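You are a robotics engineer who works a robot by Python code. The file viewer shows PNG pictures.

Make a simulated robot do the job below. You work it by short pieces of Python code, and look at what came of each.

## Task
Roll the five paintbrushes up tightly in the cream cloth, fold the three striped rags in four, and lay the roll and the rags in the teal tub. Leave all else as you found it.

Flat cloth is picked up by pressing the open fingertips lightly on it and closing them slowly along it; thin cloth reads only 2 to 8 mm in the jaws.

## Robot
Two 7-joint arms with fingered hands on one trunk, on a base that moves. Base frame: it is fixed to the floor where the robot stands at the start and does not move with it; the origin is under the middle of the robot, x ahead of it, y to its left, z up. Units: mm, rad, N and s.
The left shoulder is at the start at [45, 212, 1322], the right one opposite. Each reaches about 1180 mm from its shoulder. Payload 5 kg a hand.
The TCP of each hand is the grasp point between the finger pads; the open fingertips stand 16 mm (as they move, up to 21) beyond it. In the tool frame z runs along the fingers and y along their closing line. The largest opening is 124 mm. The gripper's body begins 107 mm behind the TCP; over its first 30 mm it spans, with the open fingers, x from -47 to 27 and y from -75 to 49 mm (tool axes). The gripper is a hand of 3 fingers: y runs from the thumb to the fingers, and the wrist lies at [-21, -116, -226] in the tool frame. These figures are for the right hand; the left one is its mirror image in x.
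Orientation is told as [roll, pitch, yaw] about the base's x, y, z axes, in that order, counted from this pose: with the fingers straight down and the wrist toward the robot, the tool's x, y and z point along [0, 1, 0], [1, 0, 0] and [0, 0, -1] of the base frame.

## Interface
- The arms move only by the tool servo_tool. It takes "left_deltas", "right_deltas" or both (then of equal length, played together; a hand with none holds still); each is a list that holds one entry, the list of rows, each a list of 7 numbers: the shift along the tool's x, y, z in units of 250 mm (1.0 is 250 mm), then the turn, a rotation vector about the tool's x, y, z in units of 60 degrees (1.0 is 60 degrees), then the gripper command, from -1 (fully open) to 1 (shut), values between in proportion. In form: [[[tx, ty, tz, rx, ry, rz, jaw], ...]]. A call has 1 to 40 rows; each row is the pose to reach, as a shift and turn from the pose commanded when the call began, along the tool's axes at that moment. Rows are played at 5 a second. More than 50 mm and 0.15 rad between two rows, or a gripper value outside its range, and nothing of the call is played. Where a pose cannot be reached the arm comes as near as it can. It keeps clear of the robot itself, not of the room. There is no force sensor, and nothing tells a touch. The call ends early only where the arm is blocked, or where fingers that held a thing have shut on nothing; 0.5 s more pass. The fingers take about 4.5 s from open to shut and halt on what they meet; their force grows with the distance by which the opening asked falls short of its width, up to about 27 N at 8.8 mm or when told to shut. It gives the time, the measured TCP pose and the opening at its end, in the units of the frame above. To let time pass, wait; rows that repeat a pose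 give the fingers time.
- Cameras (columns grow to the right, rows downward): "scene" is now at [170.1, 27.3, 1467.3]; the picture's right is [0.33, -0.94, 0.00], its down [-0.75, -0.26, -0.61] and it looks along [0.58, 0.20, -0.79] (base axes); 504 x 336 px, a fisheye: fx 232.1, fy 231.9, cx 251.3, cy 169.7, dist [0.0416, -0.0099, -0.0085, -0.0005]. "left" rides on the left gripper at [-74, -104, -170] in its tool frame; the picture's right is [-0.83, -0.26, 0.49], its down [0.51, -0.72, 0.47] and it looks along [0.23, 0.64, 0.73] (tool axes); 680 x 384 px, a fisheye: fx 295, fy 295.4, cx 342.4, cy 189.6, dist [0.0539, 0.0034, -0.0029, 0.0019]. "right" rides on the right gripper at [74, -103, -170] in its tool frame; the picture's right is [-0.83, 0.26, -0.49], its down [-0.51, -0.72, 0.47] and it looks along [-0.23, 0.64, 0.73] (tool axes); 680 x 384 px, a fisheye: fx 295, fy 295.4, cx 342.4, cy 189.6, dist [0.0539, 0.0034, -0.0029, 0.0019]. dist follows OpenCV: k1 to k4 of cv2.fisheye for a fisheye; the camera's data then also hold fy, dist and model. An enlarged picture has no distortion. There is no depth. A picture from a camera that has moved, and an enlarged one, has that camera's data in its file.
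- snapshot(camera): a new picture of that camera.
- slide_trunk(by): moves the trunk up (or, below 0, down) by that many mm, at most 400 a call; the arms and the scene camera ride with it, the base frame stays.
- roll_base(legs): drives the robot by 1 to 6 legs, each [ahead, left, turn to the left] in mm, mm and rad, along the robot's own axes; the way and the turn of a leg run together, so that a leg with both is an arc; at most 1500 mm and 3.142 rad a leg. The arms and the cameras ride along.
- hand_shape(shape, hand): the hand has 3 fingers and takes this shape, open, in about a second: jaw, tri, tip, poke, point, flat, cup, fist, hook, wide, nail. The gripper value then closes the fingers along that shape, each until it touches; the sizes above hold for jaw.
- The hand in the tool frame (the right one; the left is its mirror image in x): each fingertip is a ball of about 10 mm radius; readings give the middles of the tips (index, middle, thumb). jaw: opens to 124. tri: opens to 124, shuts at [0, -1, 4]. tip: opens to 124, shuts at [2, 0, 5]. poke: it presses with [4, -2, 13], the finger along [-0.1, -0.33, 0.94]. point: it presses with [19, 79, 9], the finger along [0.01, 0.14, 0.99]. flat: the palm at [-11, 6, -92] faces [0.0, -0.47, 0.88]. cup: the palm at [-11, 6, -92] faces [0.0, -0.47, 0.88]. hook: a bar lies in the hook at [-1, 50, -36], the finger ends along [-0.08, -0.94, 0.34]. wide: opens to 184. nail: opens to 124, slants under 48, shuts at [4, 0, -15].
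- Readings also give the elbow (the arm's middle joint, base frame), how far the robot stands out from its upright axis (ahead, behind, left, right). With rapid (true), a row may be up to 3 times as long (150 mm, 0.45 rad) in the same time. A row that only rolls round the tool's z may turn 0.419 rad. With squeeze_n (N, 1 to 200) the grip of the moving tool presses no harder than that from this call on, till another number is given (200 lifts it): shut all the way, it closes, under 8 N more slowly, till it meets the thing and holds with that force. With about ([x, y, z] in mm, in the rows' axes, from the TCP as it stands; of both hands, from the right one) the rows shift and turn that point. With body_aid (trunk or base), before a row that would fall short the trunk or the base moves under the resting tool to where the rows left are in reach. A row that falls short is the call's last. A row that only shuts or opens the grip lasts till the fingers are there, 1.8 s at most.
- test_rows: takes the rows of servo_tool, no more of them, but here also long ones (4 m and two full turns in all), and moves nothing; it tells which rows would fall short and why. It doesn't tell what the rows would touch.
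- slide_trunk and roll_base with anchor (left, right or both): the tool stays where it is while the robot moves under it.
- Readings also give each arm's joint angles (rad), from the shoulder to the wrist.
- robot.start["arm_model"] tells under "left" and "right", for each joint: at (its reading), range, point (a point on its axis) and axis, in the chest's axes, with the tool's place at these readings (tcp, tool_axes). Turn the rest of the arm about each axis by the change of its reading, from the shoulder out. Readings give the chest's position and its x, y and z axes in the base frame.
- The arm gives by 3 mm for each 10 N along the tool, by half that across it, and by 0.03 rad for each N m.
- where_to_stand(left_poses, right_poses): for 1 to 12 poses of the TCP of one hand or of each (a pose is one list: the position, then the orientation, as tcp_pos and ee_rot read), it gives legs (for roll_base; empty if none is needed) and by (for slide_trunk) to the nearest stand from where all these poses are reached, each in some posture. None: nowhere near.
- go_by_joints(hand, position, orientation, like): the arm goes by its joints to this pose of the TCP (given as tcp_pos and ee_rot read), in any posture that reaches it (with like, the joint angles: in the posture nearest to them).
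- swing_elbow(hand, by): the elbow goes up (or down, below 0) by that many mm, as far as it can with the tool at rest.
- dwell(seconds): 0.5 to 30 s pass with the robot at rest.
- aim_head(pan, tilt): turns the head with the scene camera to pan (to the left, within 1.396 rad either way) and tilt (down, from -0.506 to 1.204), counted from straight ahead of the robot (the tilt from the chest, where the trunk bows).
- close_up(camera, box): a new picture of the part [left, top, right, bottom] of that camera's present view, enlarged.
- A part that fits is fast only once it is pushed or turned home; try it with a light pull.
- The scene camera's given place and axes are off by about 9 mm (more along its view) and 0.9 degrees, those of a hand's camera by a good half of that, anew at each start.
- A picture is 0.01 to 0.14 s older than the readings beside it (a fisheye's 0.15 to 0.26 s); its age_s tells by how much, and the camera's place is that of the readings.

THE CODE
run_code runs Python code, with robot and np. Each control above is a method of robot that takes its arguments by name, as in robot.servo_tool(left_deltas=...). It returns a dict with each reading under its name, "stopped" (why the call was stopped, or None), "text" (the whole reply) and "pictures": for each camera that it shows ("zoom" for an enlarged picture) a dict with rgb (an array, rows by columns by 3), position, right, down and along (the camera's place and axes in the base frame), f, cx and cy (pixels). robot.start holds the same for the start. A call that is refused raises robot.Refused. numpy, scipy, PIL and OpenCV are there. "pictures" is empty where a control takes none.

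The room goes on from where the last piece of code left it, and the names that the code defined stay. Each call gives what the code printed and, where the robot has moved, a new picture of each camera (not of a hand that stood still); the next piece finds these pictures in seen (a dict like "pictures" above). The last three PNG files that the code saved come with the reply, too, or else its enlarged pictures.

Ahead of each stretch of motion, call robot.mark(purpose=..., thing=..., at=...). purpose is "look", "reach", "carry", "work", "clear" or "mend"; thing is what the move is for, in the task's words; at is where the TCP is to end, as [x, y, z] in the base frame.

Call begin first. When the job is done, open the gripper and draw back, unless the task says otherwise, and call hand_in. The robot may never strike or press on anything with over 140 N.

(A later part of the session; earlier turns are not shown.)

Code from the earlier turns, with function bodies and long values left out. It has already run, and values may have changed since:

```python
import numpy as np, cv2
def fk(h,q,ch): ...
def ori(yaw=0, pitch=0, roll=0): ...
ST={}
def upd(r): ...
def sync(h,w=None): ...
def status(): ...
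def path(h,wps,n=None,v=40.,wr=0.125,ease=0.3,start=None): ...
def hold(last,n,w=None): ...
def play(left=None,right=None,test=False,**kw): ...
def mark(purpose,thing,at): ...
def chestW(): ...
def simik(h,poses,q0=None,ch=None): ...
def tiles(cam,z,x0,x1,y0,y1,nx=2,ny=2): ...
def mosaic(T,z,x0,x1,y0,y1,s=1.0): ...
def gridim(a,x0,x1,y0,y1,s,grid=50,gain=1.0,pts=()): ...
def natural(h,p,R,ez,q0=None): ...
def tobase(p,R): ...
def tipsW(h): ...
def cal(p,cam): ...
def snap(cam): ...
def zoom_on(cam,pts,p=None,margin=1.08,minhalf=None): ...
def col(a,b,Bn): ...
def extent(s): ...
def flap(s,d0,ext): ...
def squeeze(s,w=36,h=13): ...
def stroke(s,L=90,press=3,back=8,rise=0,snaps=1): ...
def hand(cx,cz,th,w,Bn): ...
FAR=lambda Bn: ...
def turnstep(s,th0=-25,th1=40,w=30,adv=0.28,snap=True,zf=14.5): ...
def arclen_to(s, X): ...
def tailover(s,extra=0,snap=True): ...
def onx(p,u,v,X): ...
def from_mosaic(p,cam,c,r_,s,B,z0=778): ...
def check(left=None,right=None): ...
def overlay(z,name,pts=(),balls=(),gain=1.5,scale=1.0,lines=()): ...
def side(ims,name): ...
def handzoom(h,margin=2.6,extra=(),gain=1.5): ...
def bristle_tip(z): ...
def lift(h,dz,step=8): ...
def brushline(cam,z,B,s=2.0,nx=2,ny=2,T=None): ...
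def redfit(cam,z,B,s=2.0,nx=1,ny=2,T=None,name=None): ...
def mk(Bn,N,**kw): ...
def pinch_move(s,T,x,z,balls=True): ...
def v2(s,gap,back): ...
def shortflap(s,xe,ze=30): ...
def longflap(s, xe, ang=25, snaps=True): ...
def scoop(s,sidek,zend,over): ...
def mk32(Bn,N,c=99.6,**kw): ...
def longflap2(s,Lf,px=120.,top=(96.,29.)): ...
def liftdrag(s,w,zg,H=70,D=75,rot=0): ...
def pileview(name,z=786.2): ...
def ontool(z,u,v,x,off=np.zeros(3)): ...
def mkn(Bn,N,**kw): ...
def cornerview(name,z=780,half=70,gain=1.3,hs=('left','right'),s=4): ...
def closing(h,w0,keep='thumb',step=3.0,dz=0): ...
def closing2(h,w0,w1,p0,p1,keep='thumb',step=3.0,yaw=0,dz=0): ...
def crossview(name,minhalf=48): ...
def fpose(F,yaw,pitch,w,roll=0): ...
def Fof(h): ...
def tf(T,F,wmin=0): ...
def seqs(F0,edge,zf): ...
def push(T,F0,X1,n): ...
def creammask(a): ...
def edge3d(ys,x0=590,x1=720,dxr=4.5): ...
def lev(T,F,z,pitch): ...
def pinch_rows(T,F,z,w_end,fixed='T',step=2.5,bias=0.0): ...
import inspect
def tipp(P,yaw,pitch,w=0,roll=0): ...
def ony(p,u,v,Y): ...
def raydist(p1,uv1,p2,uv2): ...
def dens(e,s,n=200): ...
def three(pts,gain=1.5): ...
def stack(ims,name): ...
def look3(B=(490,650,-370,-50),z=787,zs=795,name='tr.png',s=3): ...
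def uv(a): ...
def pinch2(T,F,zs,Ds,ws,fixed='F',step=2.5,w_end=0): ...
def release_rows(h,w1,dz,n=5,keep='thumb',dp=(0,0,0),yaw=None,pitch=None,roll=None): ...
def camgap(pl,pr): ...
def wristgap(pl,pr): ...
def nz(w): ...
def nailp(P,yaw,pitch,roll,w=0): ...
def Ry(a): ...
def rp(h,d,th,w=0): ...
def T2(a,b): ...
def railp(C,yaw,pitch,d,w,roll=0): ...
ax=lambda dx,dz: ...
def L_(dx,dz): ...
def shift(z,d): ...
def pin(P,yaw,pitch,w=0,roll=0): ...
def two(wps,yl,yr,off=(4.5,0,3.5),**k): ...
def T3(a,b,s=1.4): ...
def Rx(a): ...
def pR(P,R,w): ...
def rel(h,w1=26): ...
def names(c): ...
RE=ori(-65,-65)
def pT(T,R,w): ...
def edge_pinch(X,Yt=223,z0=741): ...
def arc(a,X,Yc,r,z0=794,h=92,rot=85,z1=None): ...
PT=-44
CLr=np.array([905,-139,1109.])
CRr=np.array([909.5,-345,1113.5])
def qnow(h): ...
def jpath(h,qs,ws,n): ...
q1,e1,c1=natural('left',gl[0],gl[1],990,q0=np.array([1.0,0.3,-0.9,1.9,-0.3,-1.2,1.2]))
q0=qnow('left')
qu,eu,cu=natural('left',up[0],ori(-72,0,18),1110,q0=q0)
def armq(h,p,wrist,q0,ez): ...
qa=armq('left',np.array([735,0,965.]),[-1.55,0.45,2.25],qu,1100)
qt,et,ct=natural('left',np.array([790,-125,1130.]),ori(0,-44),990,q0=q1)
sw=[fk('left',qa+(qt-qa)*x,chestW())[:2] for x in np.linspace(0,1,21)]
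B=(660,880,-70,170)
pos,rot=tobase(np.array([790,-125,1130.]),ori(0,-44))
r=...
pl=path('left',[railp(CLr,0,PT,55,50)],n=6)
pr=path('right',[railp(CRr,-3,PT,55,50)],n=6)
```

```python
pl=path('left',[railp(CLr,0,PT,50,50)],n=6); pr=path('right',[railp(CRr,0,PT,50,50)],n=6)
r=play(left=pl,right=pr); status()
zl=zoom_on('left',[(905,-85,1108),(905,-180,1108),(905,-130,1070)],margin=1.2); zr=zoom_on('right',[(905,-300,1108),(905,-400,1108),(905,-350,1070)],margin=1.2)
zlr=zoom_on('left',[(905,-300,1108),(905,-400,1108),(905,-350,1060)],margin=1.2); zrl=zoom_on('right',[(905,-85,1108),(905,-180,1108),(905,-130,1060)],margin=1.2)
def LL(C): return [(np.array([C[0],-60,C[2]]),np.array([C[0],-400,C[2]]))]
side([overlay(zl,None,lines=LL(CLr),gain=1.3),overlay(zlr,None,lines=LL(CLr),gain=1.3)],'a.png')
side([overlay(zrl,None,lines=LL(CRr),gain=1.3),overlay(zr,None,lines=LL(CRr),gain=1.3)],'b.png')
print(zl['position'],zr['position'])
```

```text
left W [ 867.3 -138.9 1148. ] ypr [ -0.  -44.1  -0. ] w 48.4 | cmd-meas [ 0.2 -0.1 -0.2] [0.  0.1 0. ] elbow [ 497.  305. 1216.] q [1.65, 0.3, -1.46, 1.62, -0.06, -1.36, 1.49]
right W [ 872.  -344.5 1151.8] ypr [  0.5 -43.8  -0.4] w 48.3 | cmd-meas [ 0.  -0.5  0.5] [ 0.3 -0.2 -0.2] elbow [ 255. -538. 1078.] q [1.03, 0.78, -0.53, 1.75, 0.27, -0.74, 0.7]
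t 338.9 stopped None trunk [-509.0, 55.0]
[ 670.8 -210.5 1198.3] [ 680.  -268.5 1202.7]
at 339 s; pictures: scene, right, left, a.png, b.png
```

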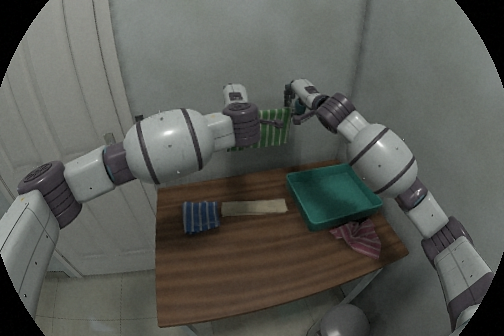

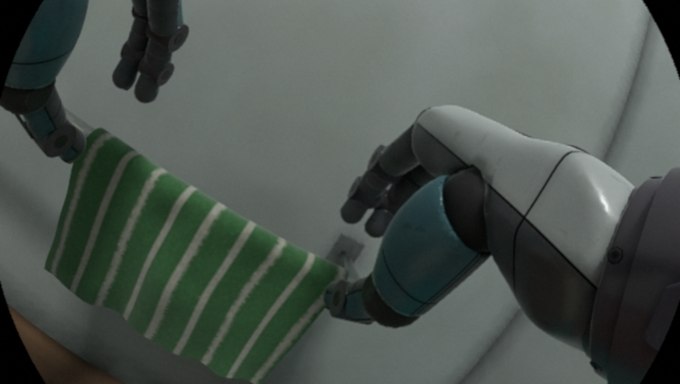

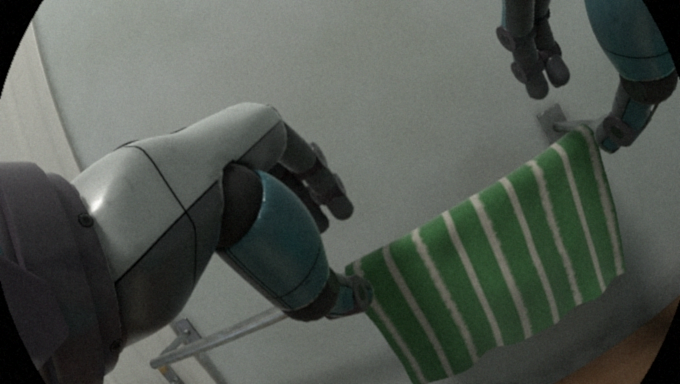

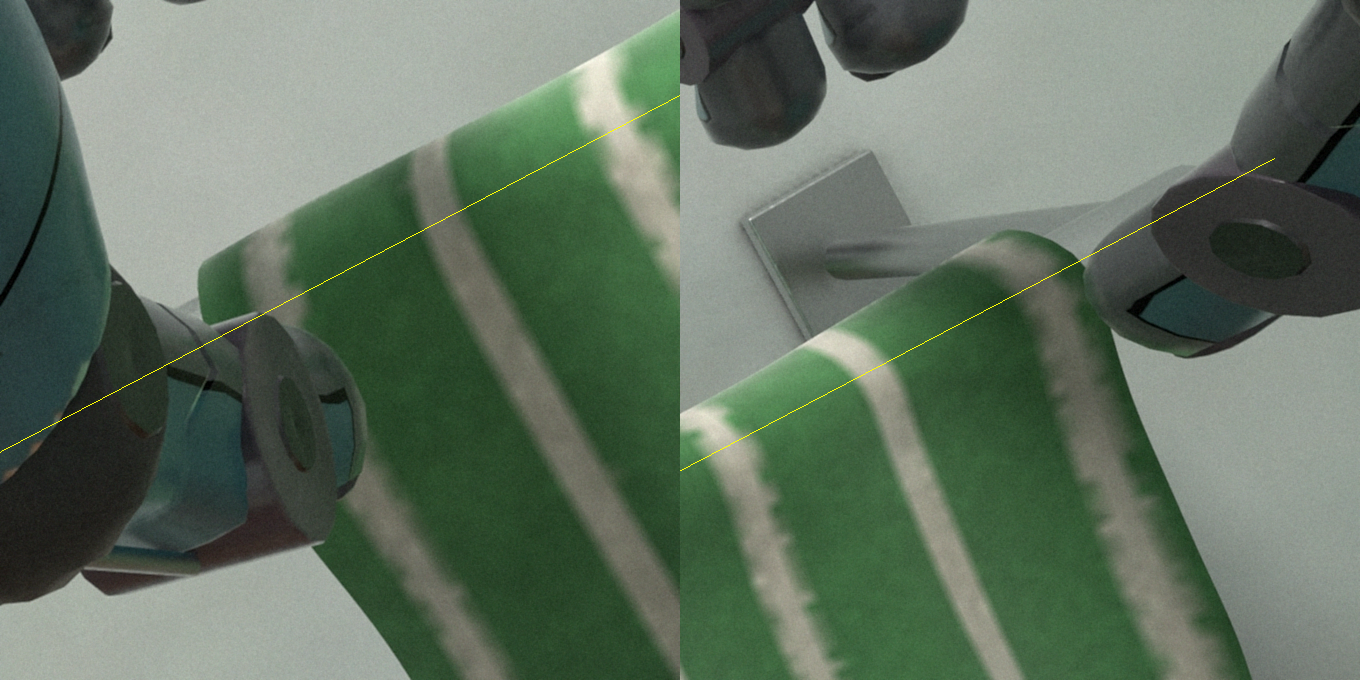

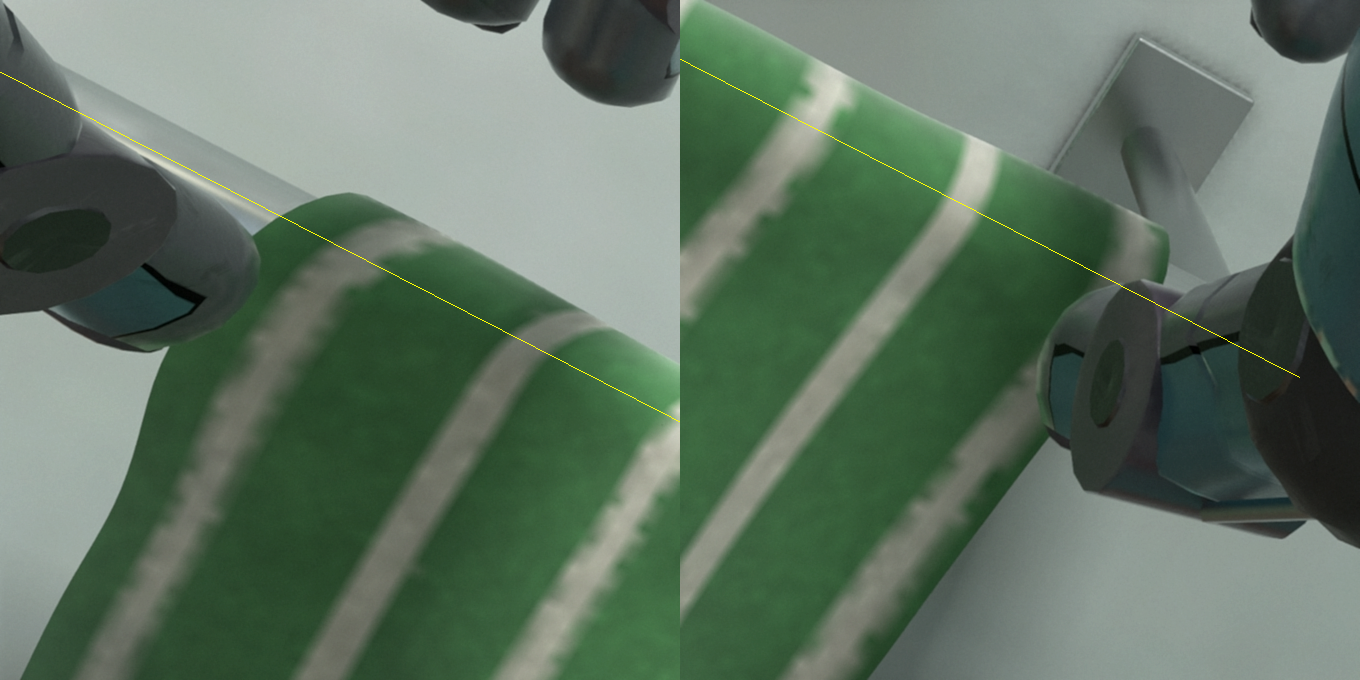

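```python
print(onx(zl,198,275,907).round(1),onx(zr,488,240,912).round(1),'post',onx(zr,490,250,925).round(1),onx(zr,545,262,918).round(1))
print(zl['f'],zr['f'],np.linalg.norm(zl['position']-CLr),np.linalg.norm(zr['position']-CRr))
```

```text
[ 907.  -117.  1118.5] [ 912.  -366.4 1123.5] post [ 925.  -373.2 1117.6] [ 918.  -380.3 1122.8]
1634.8 1477.7 260.65241355144815 257.8477438289032
at 339 s; pictures: none, as the robot has not moved
```

```python
CLr=np.array([905,-137,1109.]); CRr=np.array([909.5,-343,1112.5])
pl=path('left',[railp(CLr,0,PT,26,48),railp(CLr,0,PT,2,44)],n=6); pr=path('right',[railp(CRr,0,PT,26,48),railp(CRr,0,PT,2,44)],n=6)
for w in (36,28,20,12,0,0):
    pl.append(railp(CLr,0,PT,2,w)); pr.append(railp(CRr,0,PT,2,w))
mark('reach','green striped rag',pl[-1][0])
r=play(left=pl,right=pr,squeeze_n=8); print(ST['left_grip_width'],ST['right_grip_width'])
if 11<ST['left_grip_width']<24 and 11<ST['right_grip_width']<24:
    ds=[4,6.5,9,11,13,15,16.5,18,19.5,21,22.5,24,26,29,33,38]
    pl=[railp(CLr,0,PT,d,0) for d in ds]; pr=[railp(CRr,0,PT,d,0) for d in ds]
    mark('work','green striped rag, off the rail by its middle',pl[-1][0])
    r=play(left=pl,right=pr,squeeze_n=10)
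status(); crossview('cv.png',minhalf=55)
```

```text
13.3 17.2
left W [ 875.5 -137.2 1139.2] ypr [ -0.  -44.2  -0. ] w 7.3 | cmd-meas [0.4 0.2 0. ] [0.  0.2 0. ] elbow [ 497.  305. 1212.] q [1.64, 0.29, -1.46, 1.59, -0.07, -1.34, 1.5]
right W [ 880.6 -342.7 1141.8] ypr [  0.4 -43.9  -0.3] w 7.6 | cmd-meas [-0.3 -0.3  0.9] [ 0.2 -0.1 -0.2] elbow [ 259. -532. 1074.] q [1.03, 0.77, -0.54, 1.73, 0.25, -0.72, 0.7]
t 348.5 stopped None trunk [-509.0, 55.0]
at 349 s; pictures: scene, right, left, cv.png
```

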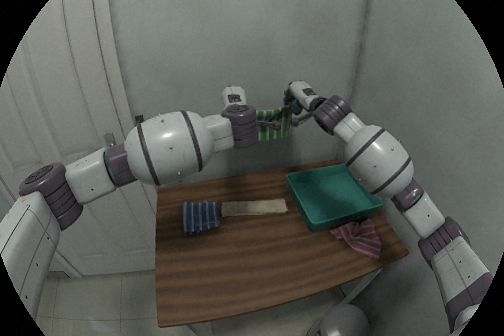

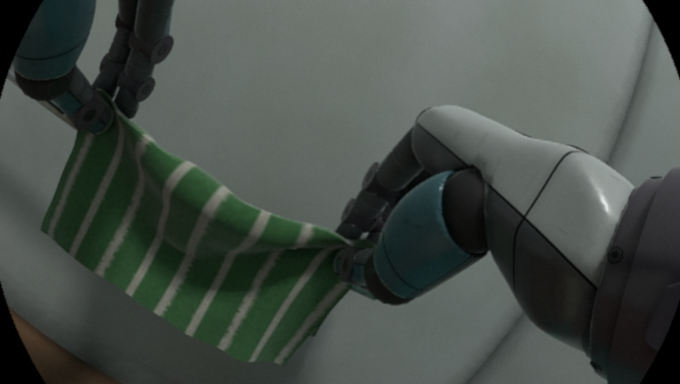

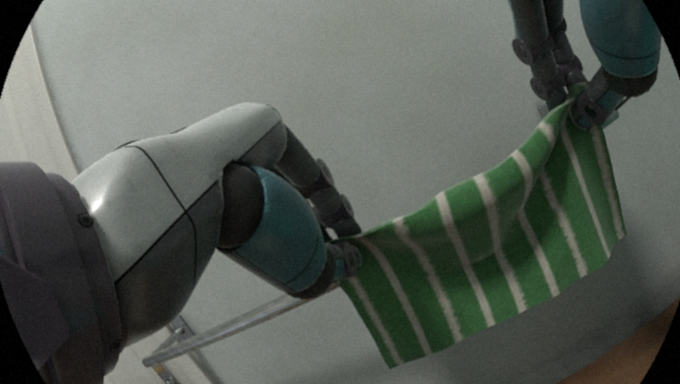

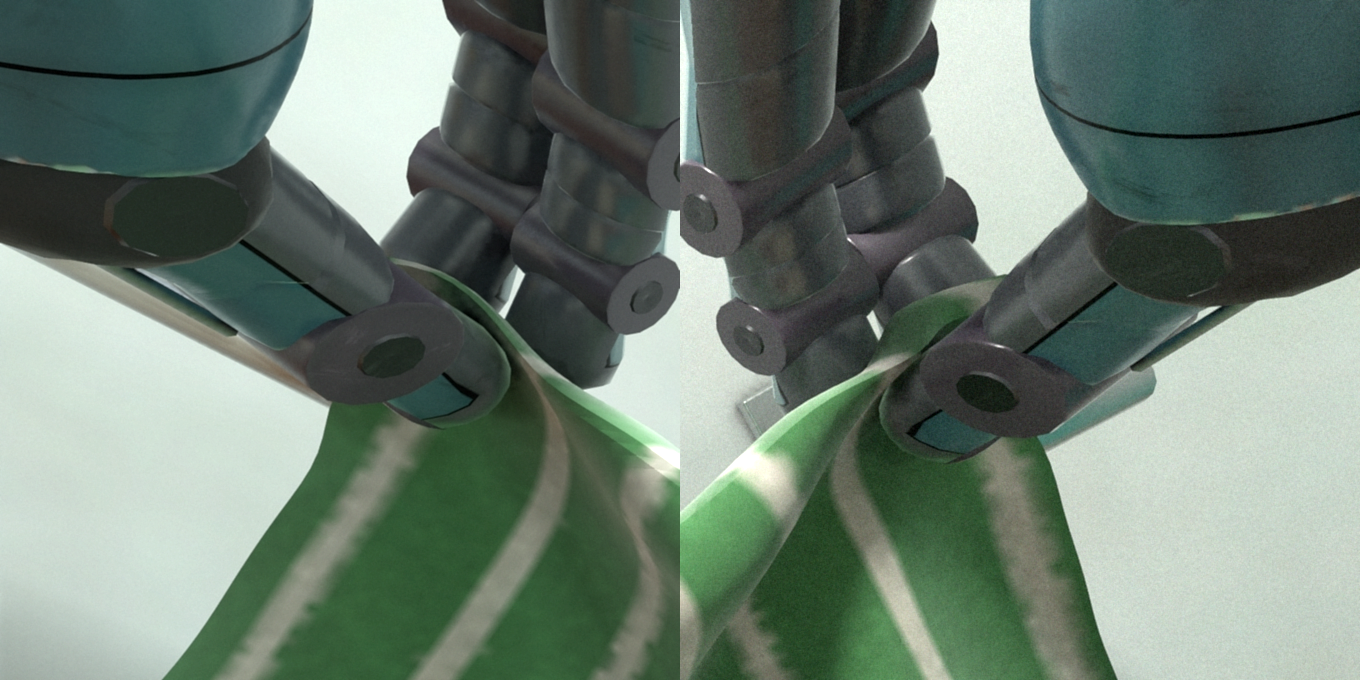

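```python
def two2(wps,off=(4.5,0,3.5),**k):
    pl=path('left',[pin((x,yl,z),0,pt) for x,yl,yr,z,pt in wps],**k); k.pop('v',None); k['n']=len(pl)
    pr=path('right',[pin(np.array([x,yr,z])+off,0,pt) for x,yl,yr,z,pt in wps],**k); return pl,pr
pl,pr=two2([(815,-125,-335,1165,-43),(745,-80,-294,1150,-41),(690,30,-187,1070,-39),(660,170,-50,985,-37),(655,220,0,945,-36)],v=26)
check(pl,pr); print(camgap(pl,pr))
mark('carry','green striped rag',pl[-1][0])
r=play(left=pl,right=pr,squeeze_n=20); status()
zl,zr,zs=three([(660,250,950),(660,-30,950),(660,250,780),(660,-30,780)],gain=1.4)
```

```text
left rows 28 err 0.2 0.0 elbow min [ 258.  307. 1180.] max [ 497.  630. 1222.] end [ 258.  630. 1198.] margin [1.31, 0.7, 0.95, 0.23, 2.55, 0.39, 1.26]
right rows 28 err 0.2 0.0 elbow min [ 189. -570.  907.] max [ 256. -360. 1085.] end [ 194. -360.  907.] margin [1.84, 0.78, 1.71, 0.26, 2.41, 0.77, 2.05]
58.424539616295455
left W [650.9 219.7 949.4] ypr [ -0.2 -36.2   0.1] w 5.0 | cmd-meas [0.  0.3 1.3] [-0.1  0.2  0.1] elbow [ 259.  630. 1197.] q [1.34, 1.13, -1.62, 2.24, -0.33, -1.19, 1.75]
right W [654.8  -1.  953.4] ypr [  0.1 -36.   -0.3] w 3.8 | cmd-meas [0.6 1.  0.8] [ 0.2 -0.   0.1] elbow [ 193. -360.  906.] q [0.68, 0.38, -0.85, 2.11, -0.46, -1.23, 0.94]
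t 355.0 stopped None trunk [-509.0, 55.0]
at 355 s; pictures: scene, right, left, a.png, b.png, c.png
```

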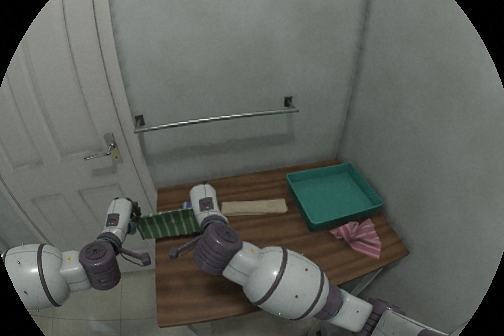

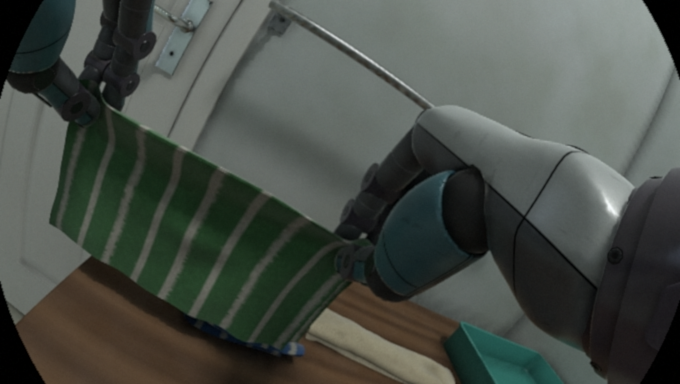

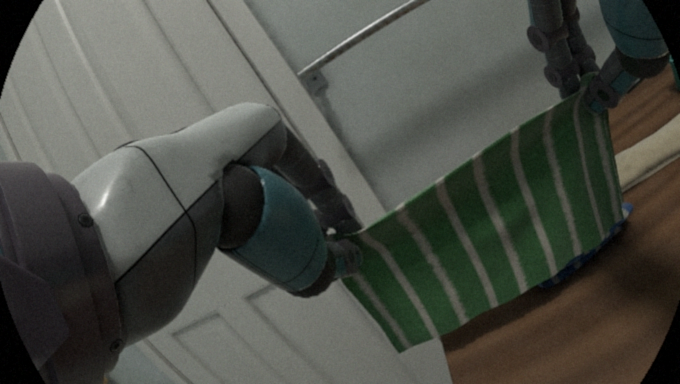

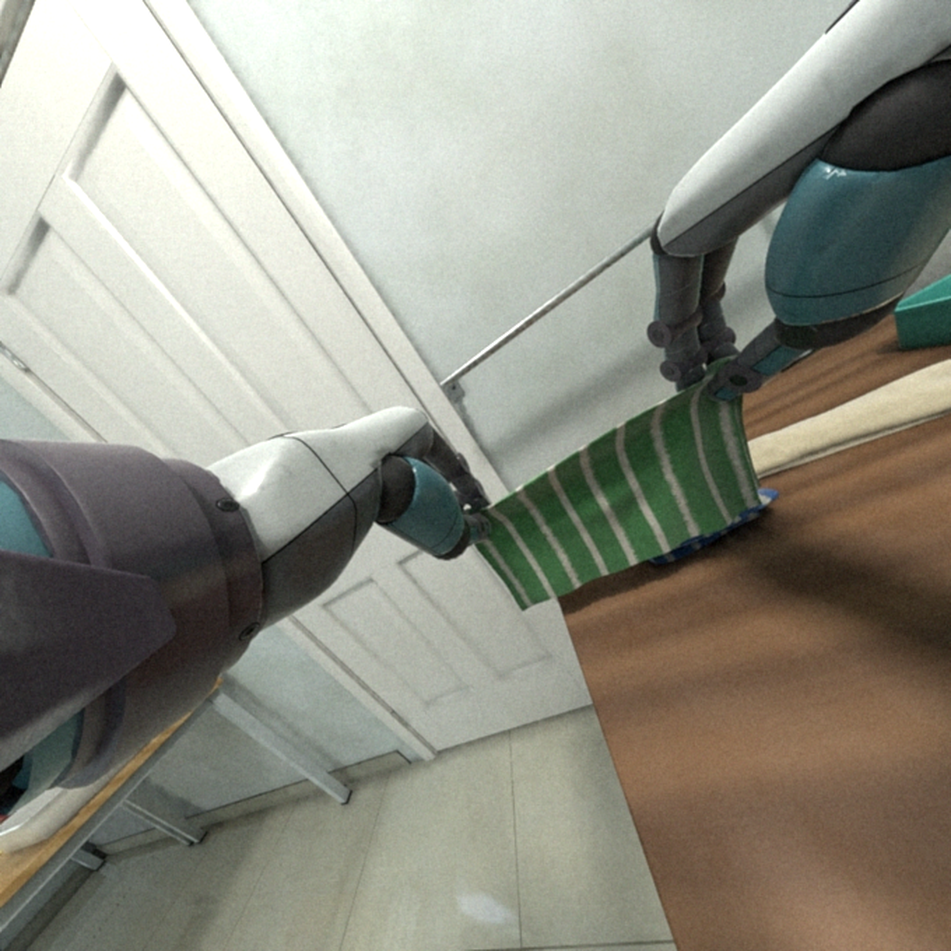

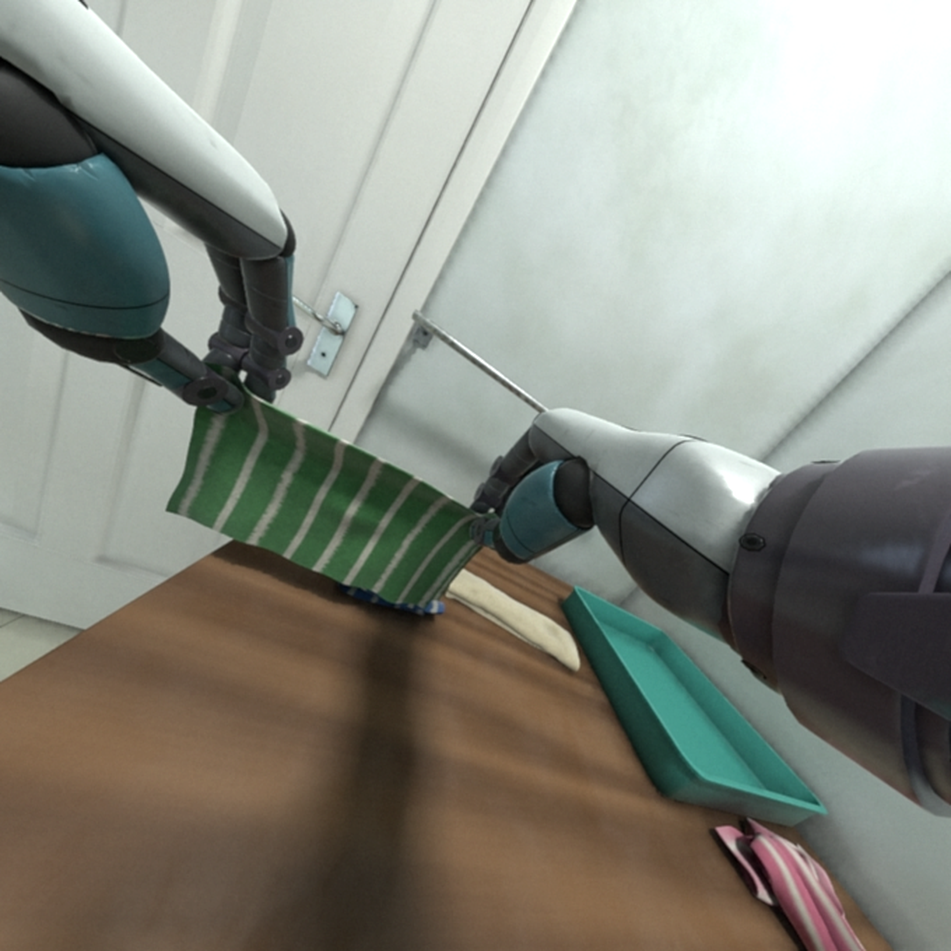

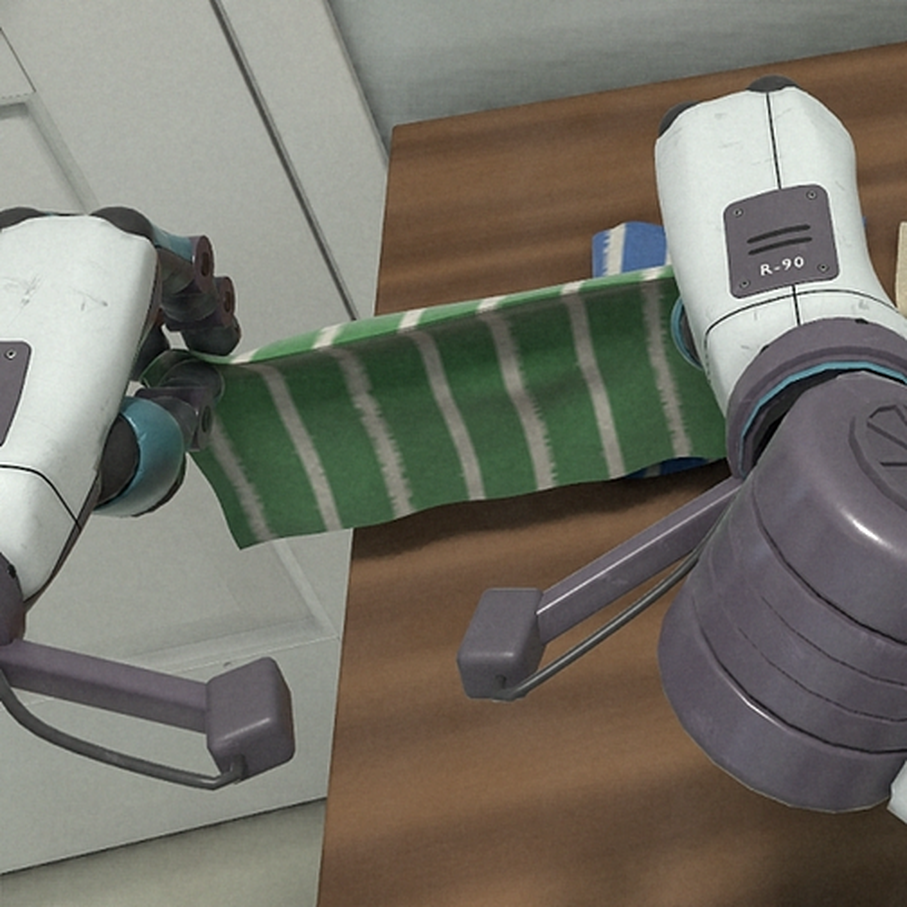

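```python
pl,pr=two([(648,0,912,-35),(636,0,884,-34),(606,0,846,-32),(573,0,815,-31),(548,0,801,-30)],220,0,v=16)
check(pl,pr)
mark('work','green striped rag, first fold laid down',pl[-1][0])
r=play(left=pl,right=pr,squeeze_n=20); status()
B=(490,720,-60,280)
gridim(mosaic(tiles('scene',782,*B,2,2),782,*B,3),*B,3,gain=1.25,grid=20).save('c.png')
pl=rel('left'); pr=rel('right')
pl+=path('left',[[pl[-1][0]+[-15,10,22],ori(-4,-22),32],pR((535,278,830),ori(-30,-45),42),pR((578,272,795),RE,50)],n=14,start=pl[-1])
pr+=path('right',[[pr[-1][0]+[-15,-2,24],ori(0,-20),32],[np.array([520,-70,875.]),ori(5,-20),40],[np.array([520,-170,900.]),ori(10,-20),48]],n=len(pl)-5,start=pr[-1])
tst=[pR((590,216,787),RE,0)]+[arc(a,590,108,106,rot=96) for a in range(10,181,10)]
check(pl,pr); check(pl+tst,None); print(np.round([k[0] for k in simik('left',pl+tst)[::4]],2))
```

```text
left rows 16 err 0.2 0.0 elbow min [ 233.  622. 1146.] max [ 259.  629. 1197.] end [ 233.  624. 1146.] margin [1.63, 1.44, 0.83, 0.27, 2.32, 0.76, 1.11]
right rows 16 err 0.2 0.0 elbow min [  84. -380.  883.] max [ 192. -360.  905.] end [  84. -380.  883.] margin [1.59, 0.78, 1.64, 0.4, 2.23, 0.78, 1.9]
left W [545.8 219.2 805.6] ypr [ -0.1 -30.3   0. ] w 5.0 | cmd-meas [-1.3  0.8  1.5] [0.  0.3 0.1] elbow [ 231.  623. 1143.] q [1.1, 1.09, -1.72, 2.2, -0.55, -1.24, 1.89]
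right W [548.5  -0.7 810.3] ypr [  0.1 -30.2  -0.1] w 3.8 | cmd-meas [0.5 0.7 0.3] [ 0.1  0.2 -0.1] elbow [  86. -383.  885.] q [0.44, 0.44, -0.94, 2.09, -0.64, -1.15, 1.11]
t 358.9 stopped None trunk [-509.0, 55.0]
left rows 19 err 31.4 0.208 elbow min [ 145.  583. 1148.] max [ 332.  679. 1253.] end [ 332.  583. 1208.] margin [1.26, 1.2, 0.0, 0.19, 0.89, 0.59, 0.01]
right rows 19 err 0.2 0.0 elbow min [  69. -570.  886.] max [ 100. -379. 1022.] end [  69. -570. 1022.] margin [1.6, 0.83, 1.63, 0.14, 2.27, 0.65, 1.92]
left rows 38 err 31.4 0.208 elbow min [ 145.  229. 1148.] max [ 510.  679. 1433.] end [ 510.  229. 1406.] margin [0.78, 0.5, 0.0, 0.19, 0.86, 0.59, 0.0]
[[ 1.1  1.1 -1.7  2.2 -0.5 -1.2  1.9]
 [ 1.2  1.1 -1.7  2.3 -0.3 -1.2  1.8]
 [ 1.1  1.3 -1.7  2.2 -0.8 -0.9  2. ]
 [ 1.1  1.3 -1.7  1.9 -1.8 -0.7  2.8]
 [ 1.6  1.  -2.6  1.6 -1.9 -1.3  3. ]
 [ 1.7  0.9 -2.6  1.6 -1.9 -1.2  3. ]
 [ 2.   1.  -2.6  1.9 -2.  -0.7  3. ]
 [ 2.1  0.9 -2.4  2.1 -1.  -0.2  2. ]
 [ 2.2  0.5 -2.5  2.1  0.1 -0.4  1.1]
 [ 2.1  0.2 -2.6  1.9  0.7 -0.6  0.8]]
at 359 s; pictures: scene, right, left, c.png
```

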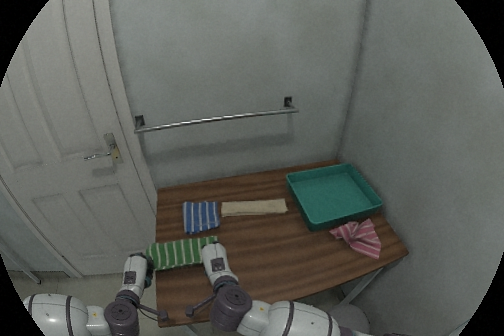

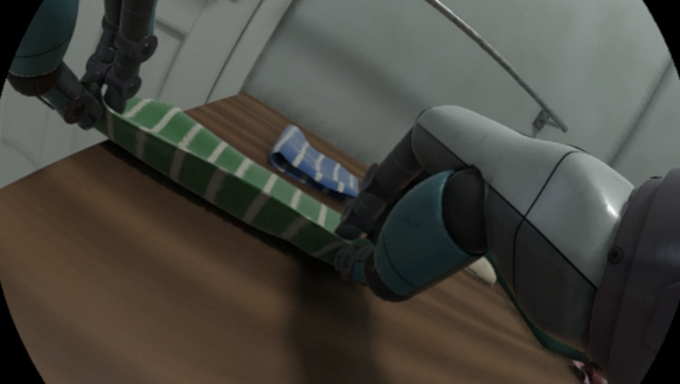

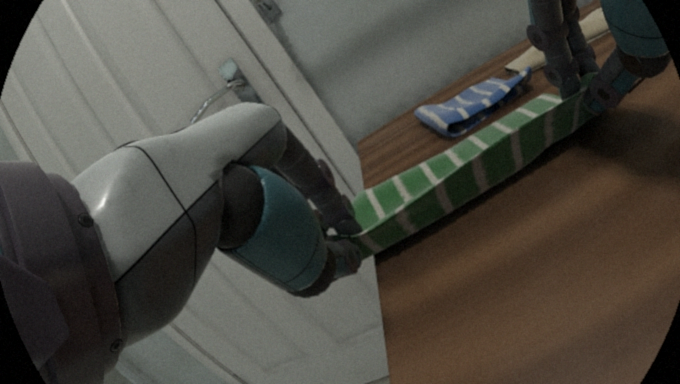

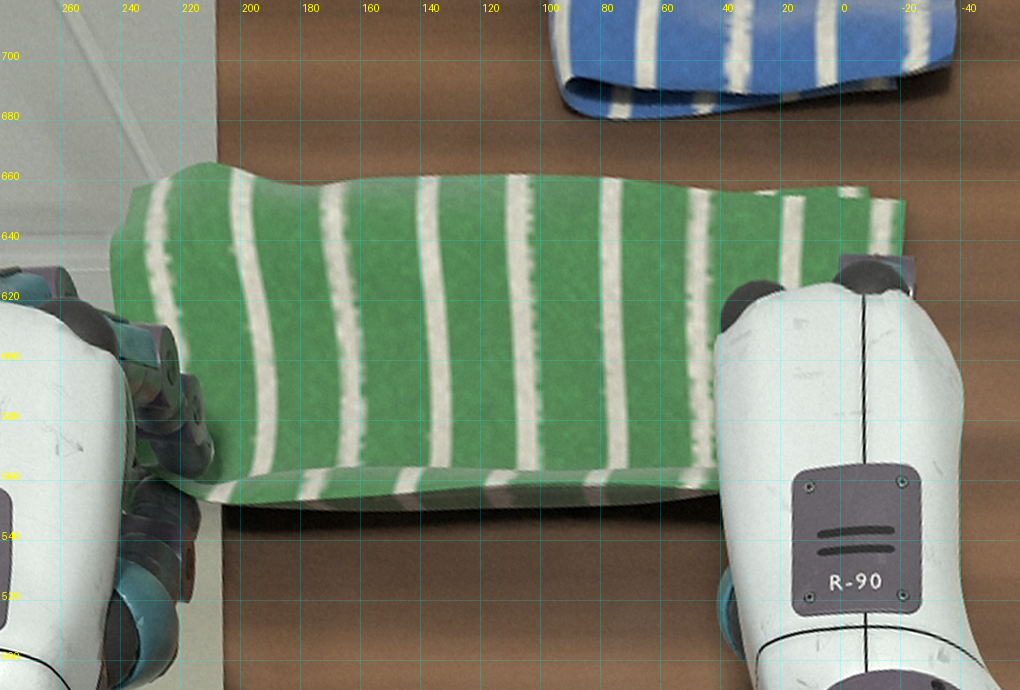

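```python
r=robot.swing_elbow(hand='left',by=-190); upd(r); status()
pl=rel('left'); pr=rel('right')
pl+=path('left',[[pl[-1][0]+[-15,10,22],ori(-4,-22),32],pR((535,278,830),ori(-30,-45),42),pR((578,272,795),RE,50)],n=14,start=pl[-1])
pr+=path('right',[[pr[-1][0]+[-12,-2,24],ori(0,-20),32],[np.array([530,-70,870.]),ori(-2,-18),40],[np.array([535,-170,885.]),ori(-5,-15),48]],n=len(pl)-5,start=pr[-1])
tst=[pR((590,216,787),RE,0)]+[arc(a,590,108,106,rot=96) for a in range(10,181,10)]
check(pl,pr); check(pl+tst,None); print(np.round([k[0] for k in simik('left',pl+tst)[::4]],2))
```

```text
left W [545.5 218.7 806. ] ypr [  0.1 -30.1  -0. ] w 5.0 | cmd-meas [-1.   1.3  1.1] [-0.   0.1 -0.1] elbow [ -4. 528. 956.] q [0.08, 0.72, -0.43, 2.2, -0.48, -0.85, 1.13]
right W [547.9  -1.  810.5] ypr [  0.1 -30.2  -0.1] w 3.8 | cmd-meas [1.1 1.  0.1] [ 0.1  0.2 -0.1] elbow [  85. -383.  885.] q [0.44, 0.44, -0.94, 2.09, -0.64, -1.15, 1.11]
t 362.0 stopped None trunk [-509.0, 55.0]
left rows 19 err 0.3 0.0 elbow min [-69. 520. 948.] max [  74.  614. 1053.] end [ 74. 520. 948.] margin [0.97, 1.09, 2.1, 0.19, 2.29, 0.83, 1.75]
right rows 19 err 0.2 0.0 elbow min [  86. -501.  885.] max [ 106. -379.  956.] end [  86. -501.  956.] margin [1.6, 0.83, 1.63, 0.18, 2.27, 0.61, 1.92]
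left rows 38 err 0.3 0.001 elbow min [-69. 407. 932.] max [ 371.  628. 1124.] end [ 371.  407. 1032.] margin [0.97, 0.91, 1.24, 0.19, 0.24, 0.59, 0.13]
[[ 0.1  0.7 -0.4  2.2 -0.4 -0.9  1.1]
 [ 0.1  0.8 -0.5  2.3 -0.2 -1.   1. ]
 [-0.1  1.  -0.3  2.2 -0.4 -0.5  1.2]
 [-0.1  0.8 -0.   2.  -0.6  0.3  1.2]
 [ 0.2  0.7 -0.1  1.5 -0.5  1.   1.1]
 [ 0.3  0.7 -0.2  1.5 -0.6  1.   1.2]
 [ 0.4  1.  -0.5  1.9 -0.9  0.6  1.5]
 [ 0.9  1.1 -1.   2.1 -1.9  0.5  2.5]
 [ 1.   0.8 -1.1  2.1 -2.4  1.   2.8]
 [ 1.1  0.6 -1.3  1.9 -2.6  1.4  2.9]]
at 362 s; pictures: scene
```

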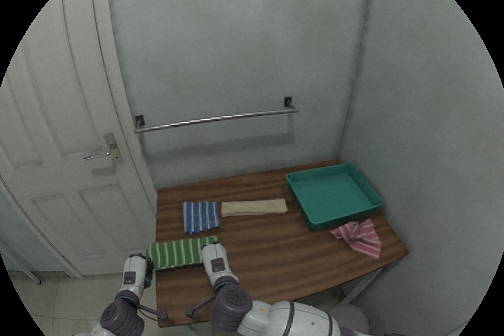

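```python
mark('clear','green striped rag',pl[6][0])
r=play(left=pl[:5],right=pr[:5],squeeze_n=200)
mark('reach','left end of the green striped rag',pl[-1][0])
r=play(left=pl[5:],right=pr[5:]); status()
B=(490,710,-50,290)
gridim(mosaic(tiles('scene',782,*B,2,2),782,*B,3),*B,3,gain=1.25,grid=20,pts=tipsW('left')).save('c.png')
zl=zoom_on('left',[(520,220,780),(670,220,780),(590,280,780),(590,150,780)],margin=1.1)
overlay(zl,'a.png',gain=1.5,scale=1.4); print(zl['position'])
```

```text
left W [576.2 276.9 797. ] ypr [-65.  -65.3   0.1] w 48.9 | cmd-meas [-0.9  0.8  1. ] [ 0.3  0.2 -0.1] elbow [ 76. 519. 948.] q [0.29, 0.69, -0.2, 1.36, -0.48, 1.18, 1.12]
right W [ 534.6 -171.1  884.8] ypr [ -4.9 -15.    0.2] w 47.9 | cmd-meas [0.4 1.1 0.2] [-0.2  0.  -0.2] elbow [  85. -503.  957.] q [0.46, 0.72, -0.63, 2.33, -0.04, -1.36, 0.95]
t 367.0 stopped None trunk [-509.0, 55.0]
[426.3 429.  772.7]
at 367 s; pictures: scene, right, left, c.png, a.png
```

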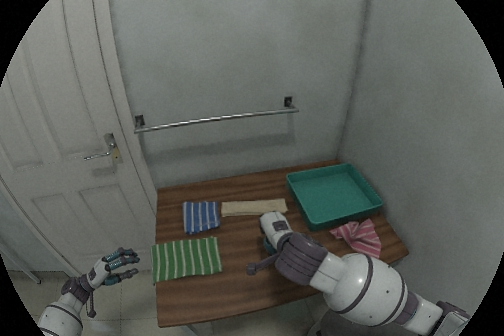

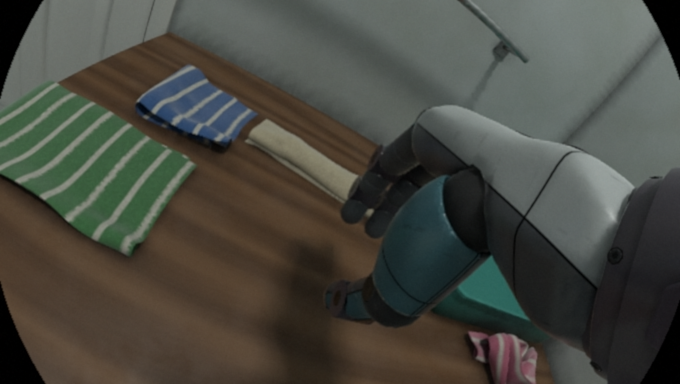

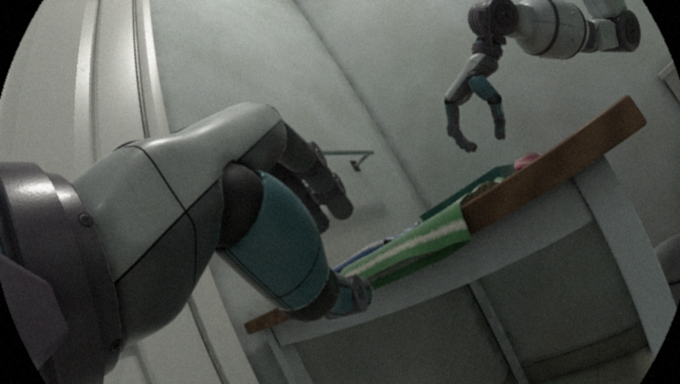

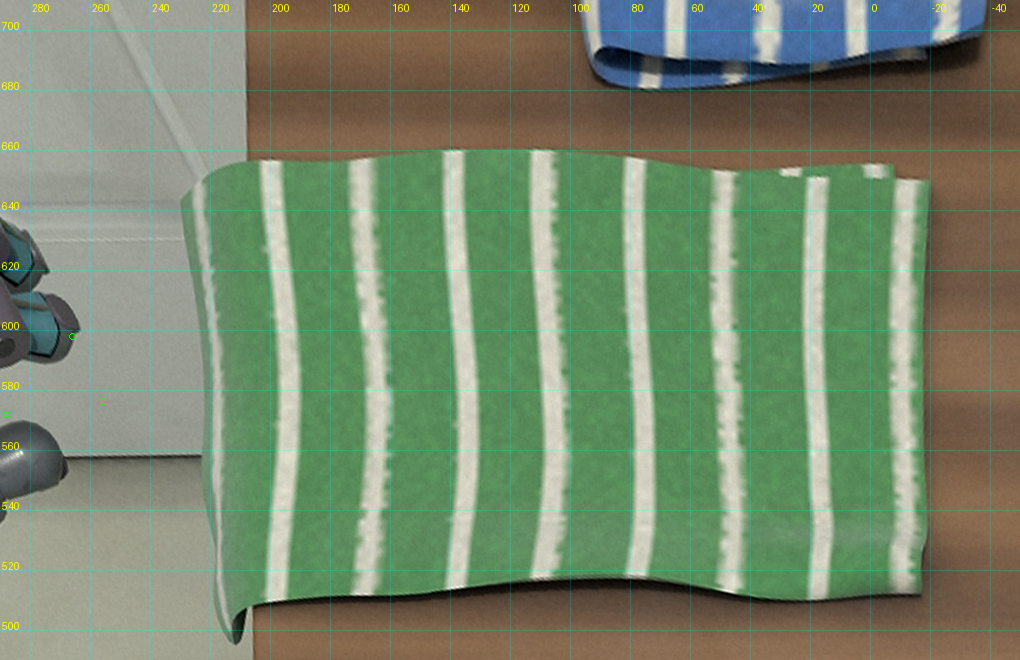

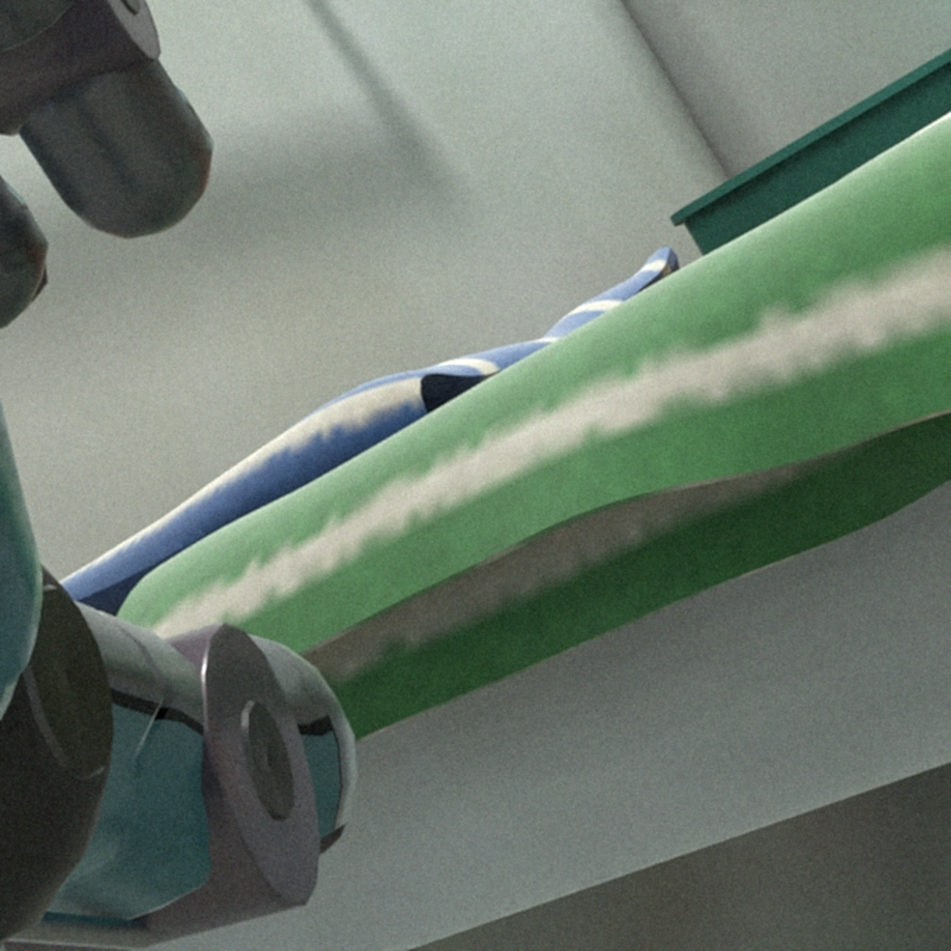

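```python
for nm,u,v in [('low',480,675),('low2',620,620),('top',450,578),('top2',600,505),('apron bottom',700,855)]:
    print(nm,[ony(zl,u/1.4,v/1.4,Y).round() for Y in (180,212,220,228)])
z=zoom_on('left',[(364,209,770),(520,215,760),(420,209,700)],margin=1.1); overlay(z,'a.png',gain=1.7,scale=1.4); zt=z
```

```text
low [array([628., 180., 751.]), array([602., 212., 754.]), array([596., 220., 755.]), array([589., 228., 755.])]
low2 [array([601., 180., 750.]), array([579., 212., 753.]), array([573., 220., 754.]), array([567., 228., 755.])]
top [array([625., 180., 765.]), array([599., 212., 766.]), array([593., 220., 767.]), array([586., 228., 767.])]
top2 [array([594., 180., 765.]), array([573., 212., 766.]), array([567., 220., 766.]), array([562., 228., 767.])]
apron bottom [array([608., 180., 718.]), array([585., 212., 725.]), array([579., 220., 727.]), array([573., 228., 728.])]
at 367 s; pictures: a.png
```

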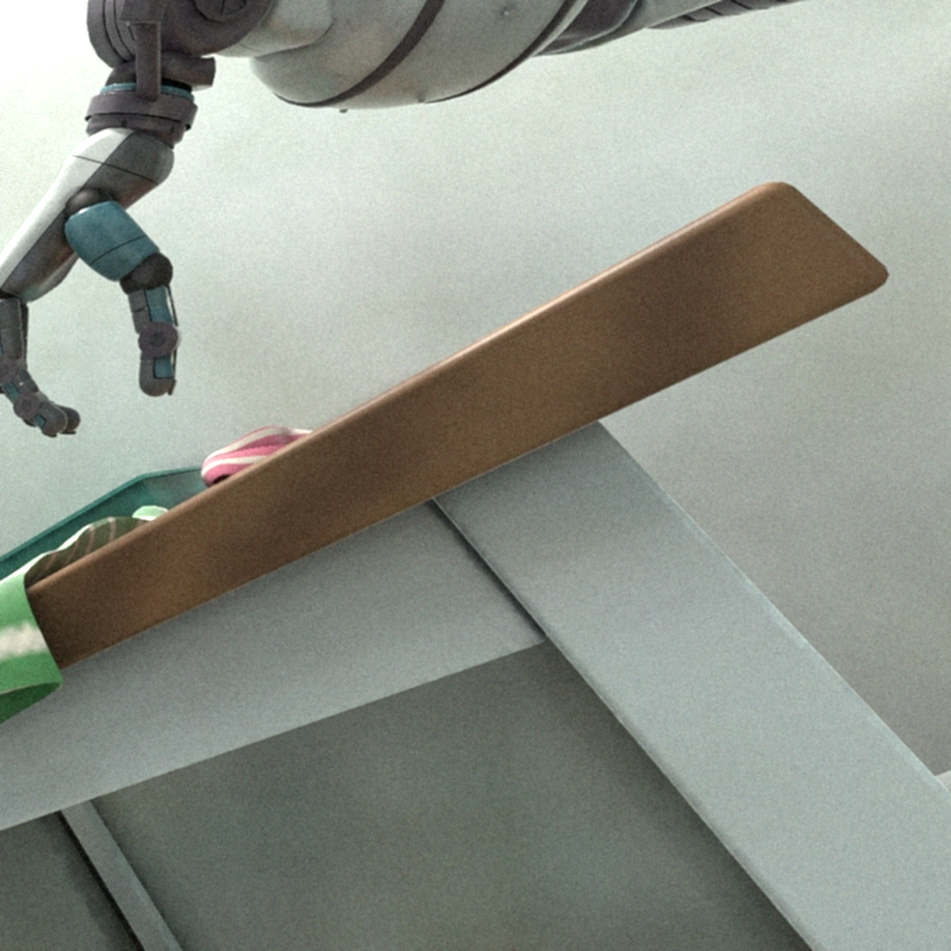

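```python
def edge_pinch2(X,z0=738):
    a=path('left',[pT((X-7,252,z0+4),RE,56),pT((X,216,z0),RE,62)],n=9)
    zs=[744,750,756,762,768,773,778,782,785,786,786]; ys=[218,220,221.5,221.5,221.5,221.5,221.5,221,220,219,218.5]
    for k in range(11): a.append(pT((X,ys[k],zs[k]),RE,62*(1-(k+1)/11)))
    return a+hold(a[-1],2)
pl=edge_pinch2(583)
mark('reach','left end of the green striped rag',pl[-1][0])
r=play(left=pl,squeeze_n=20); status(); print(ST['left_fingertips'])
zl=zoom_on('left',[(515,220,780),(665,220,780),(585,260,780),(585,150,780)],margin=1.0); zs=zoom_on('scene',[(515,220,780),(665,220,780),(585,270,790),(585,130,780)],margin=1.0)
side([overlay(zl,None,gain=1.5),overlay(zs,None,gain=1.4,scale=1.35)],'a.png')
B=(490,710,-50,290)
gridim(mosaic(tiles('scene',782,*B,2,2),782,*B,3),*B,3,gain=1.25,grid=20,pts=tipsW('left')).save('c.png')
```

```text
left W [582.3 222.1 792. ] ypr [-64.8 -65.1   0. ] w 0.0 | cmd-meas [-1.3  0.7  1.7] [ 0.1  0.1 -0.2] elbow [ 81. 501. 935.] q [0.3, 0.65, -0.25, 1.41, -0.51, 1.09, 1.11]
right W [ 534.6 -170.9  884.8] ypr [ -4.9 -15.    0.2] w 47.9 | cmd-meas [0.4 0.9 0.2] [-0.2  0.  -0.2] elbow [  85. -503.  957.] q [0.46, 0.72, -0.64, 2.33, -0.04, -1.36, 0.95]
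t 372.4 stopped None trunk [-509.0, 55.0]
[[-9.0, 4.9, 5.4], [15.1, 4.0, 5.5], [0.6, -12.6, 5.2]]
at 373 s; pictures: scene, left, a.png, c.png
```

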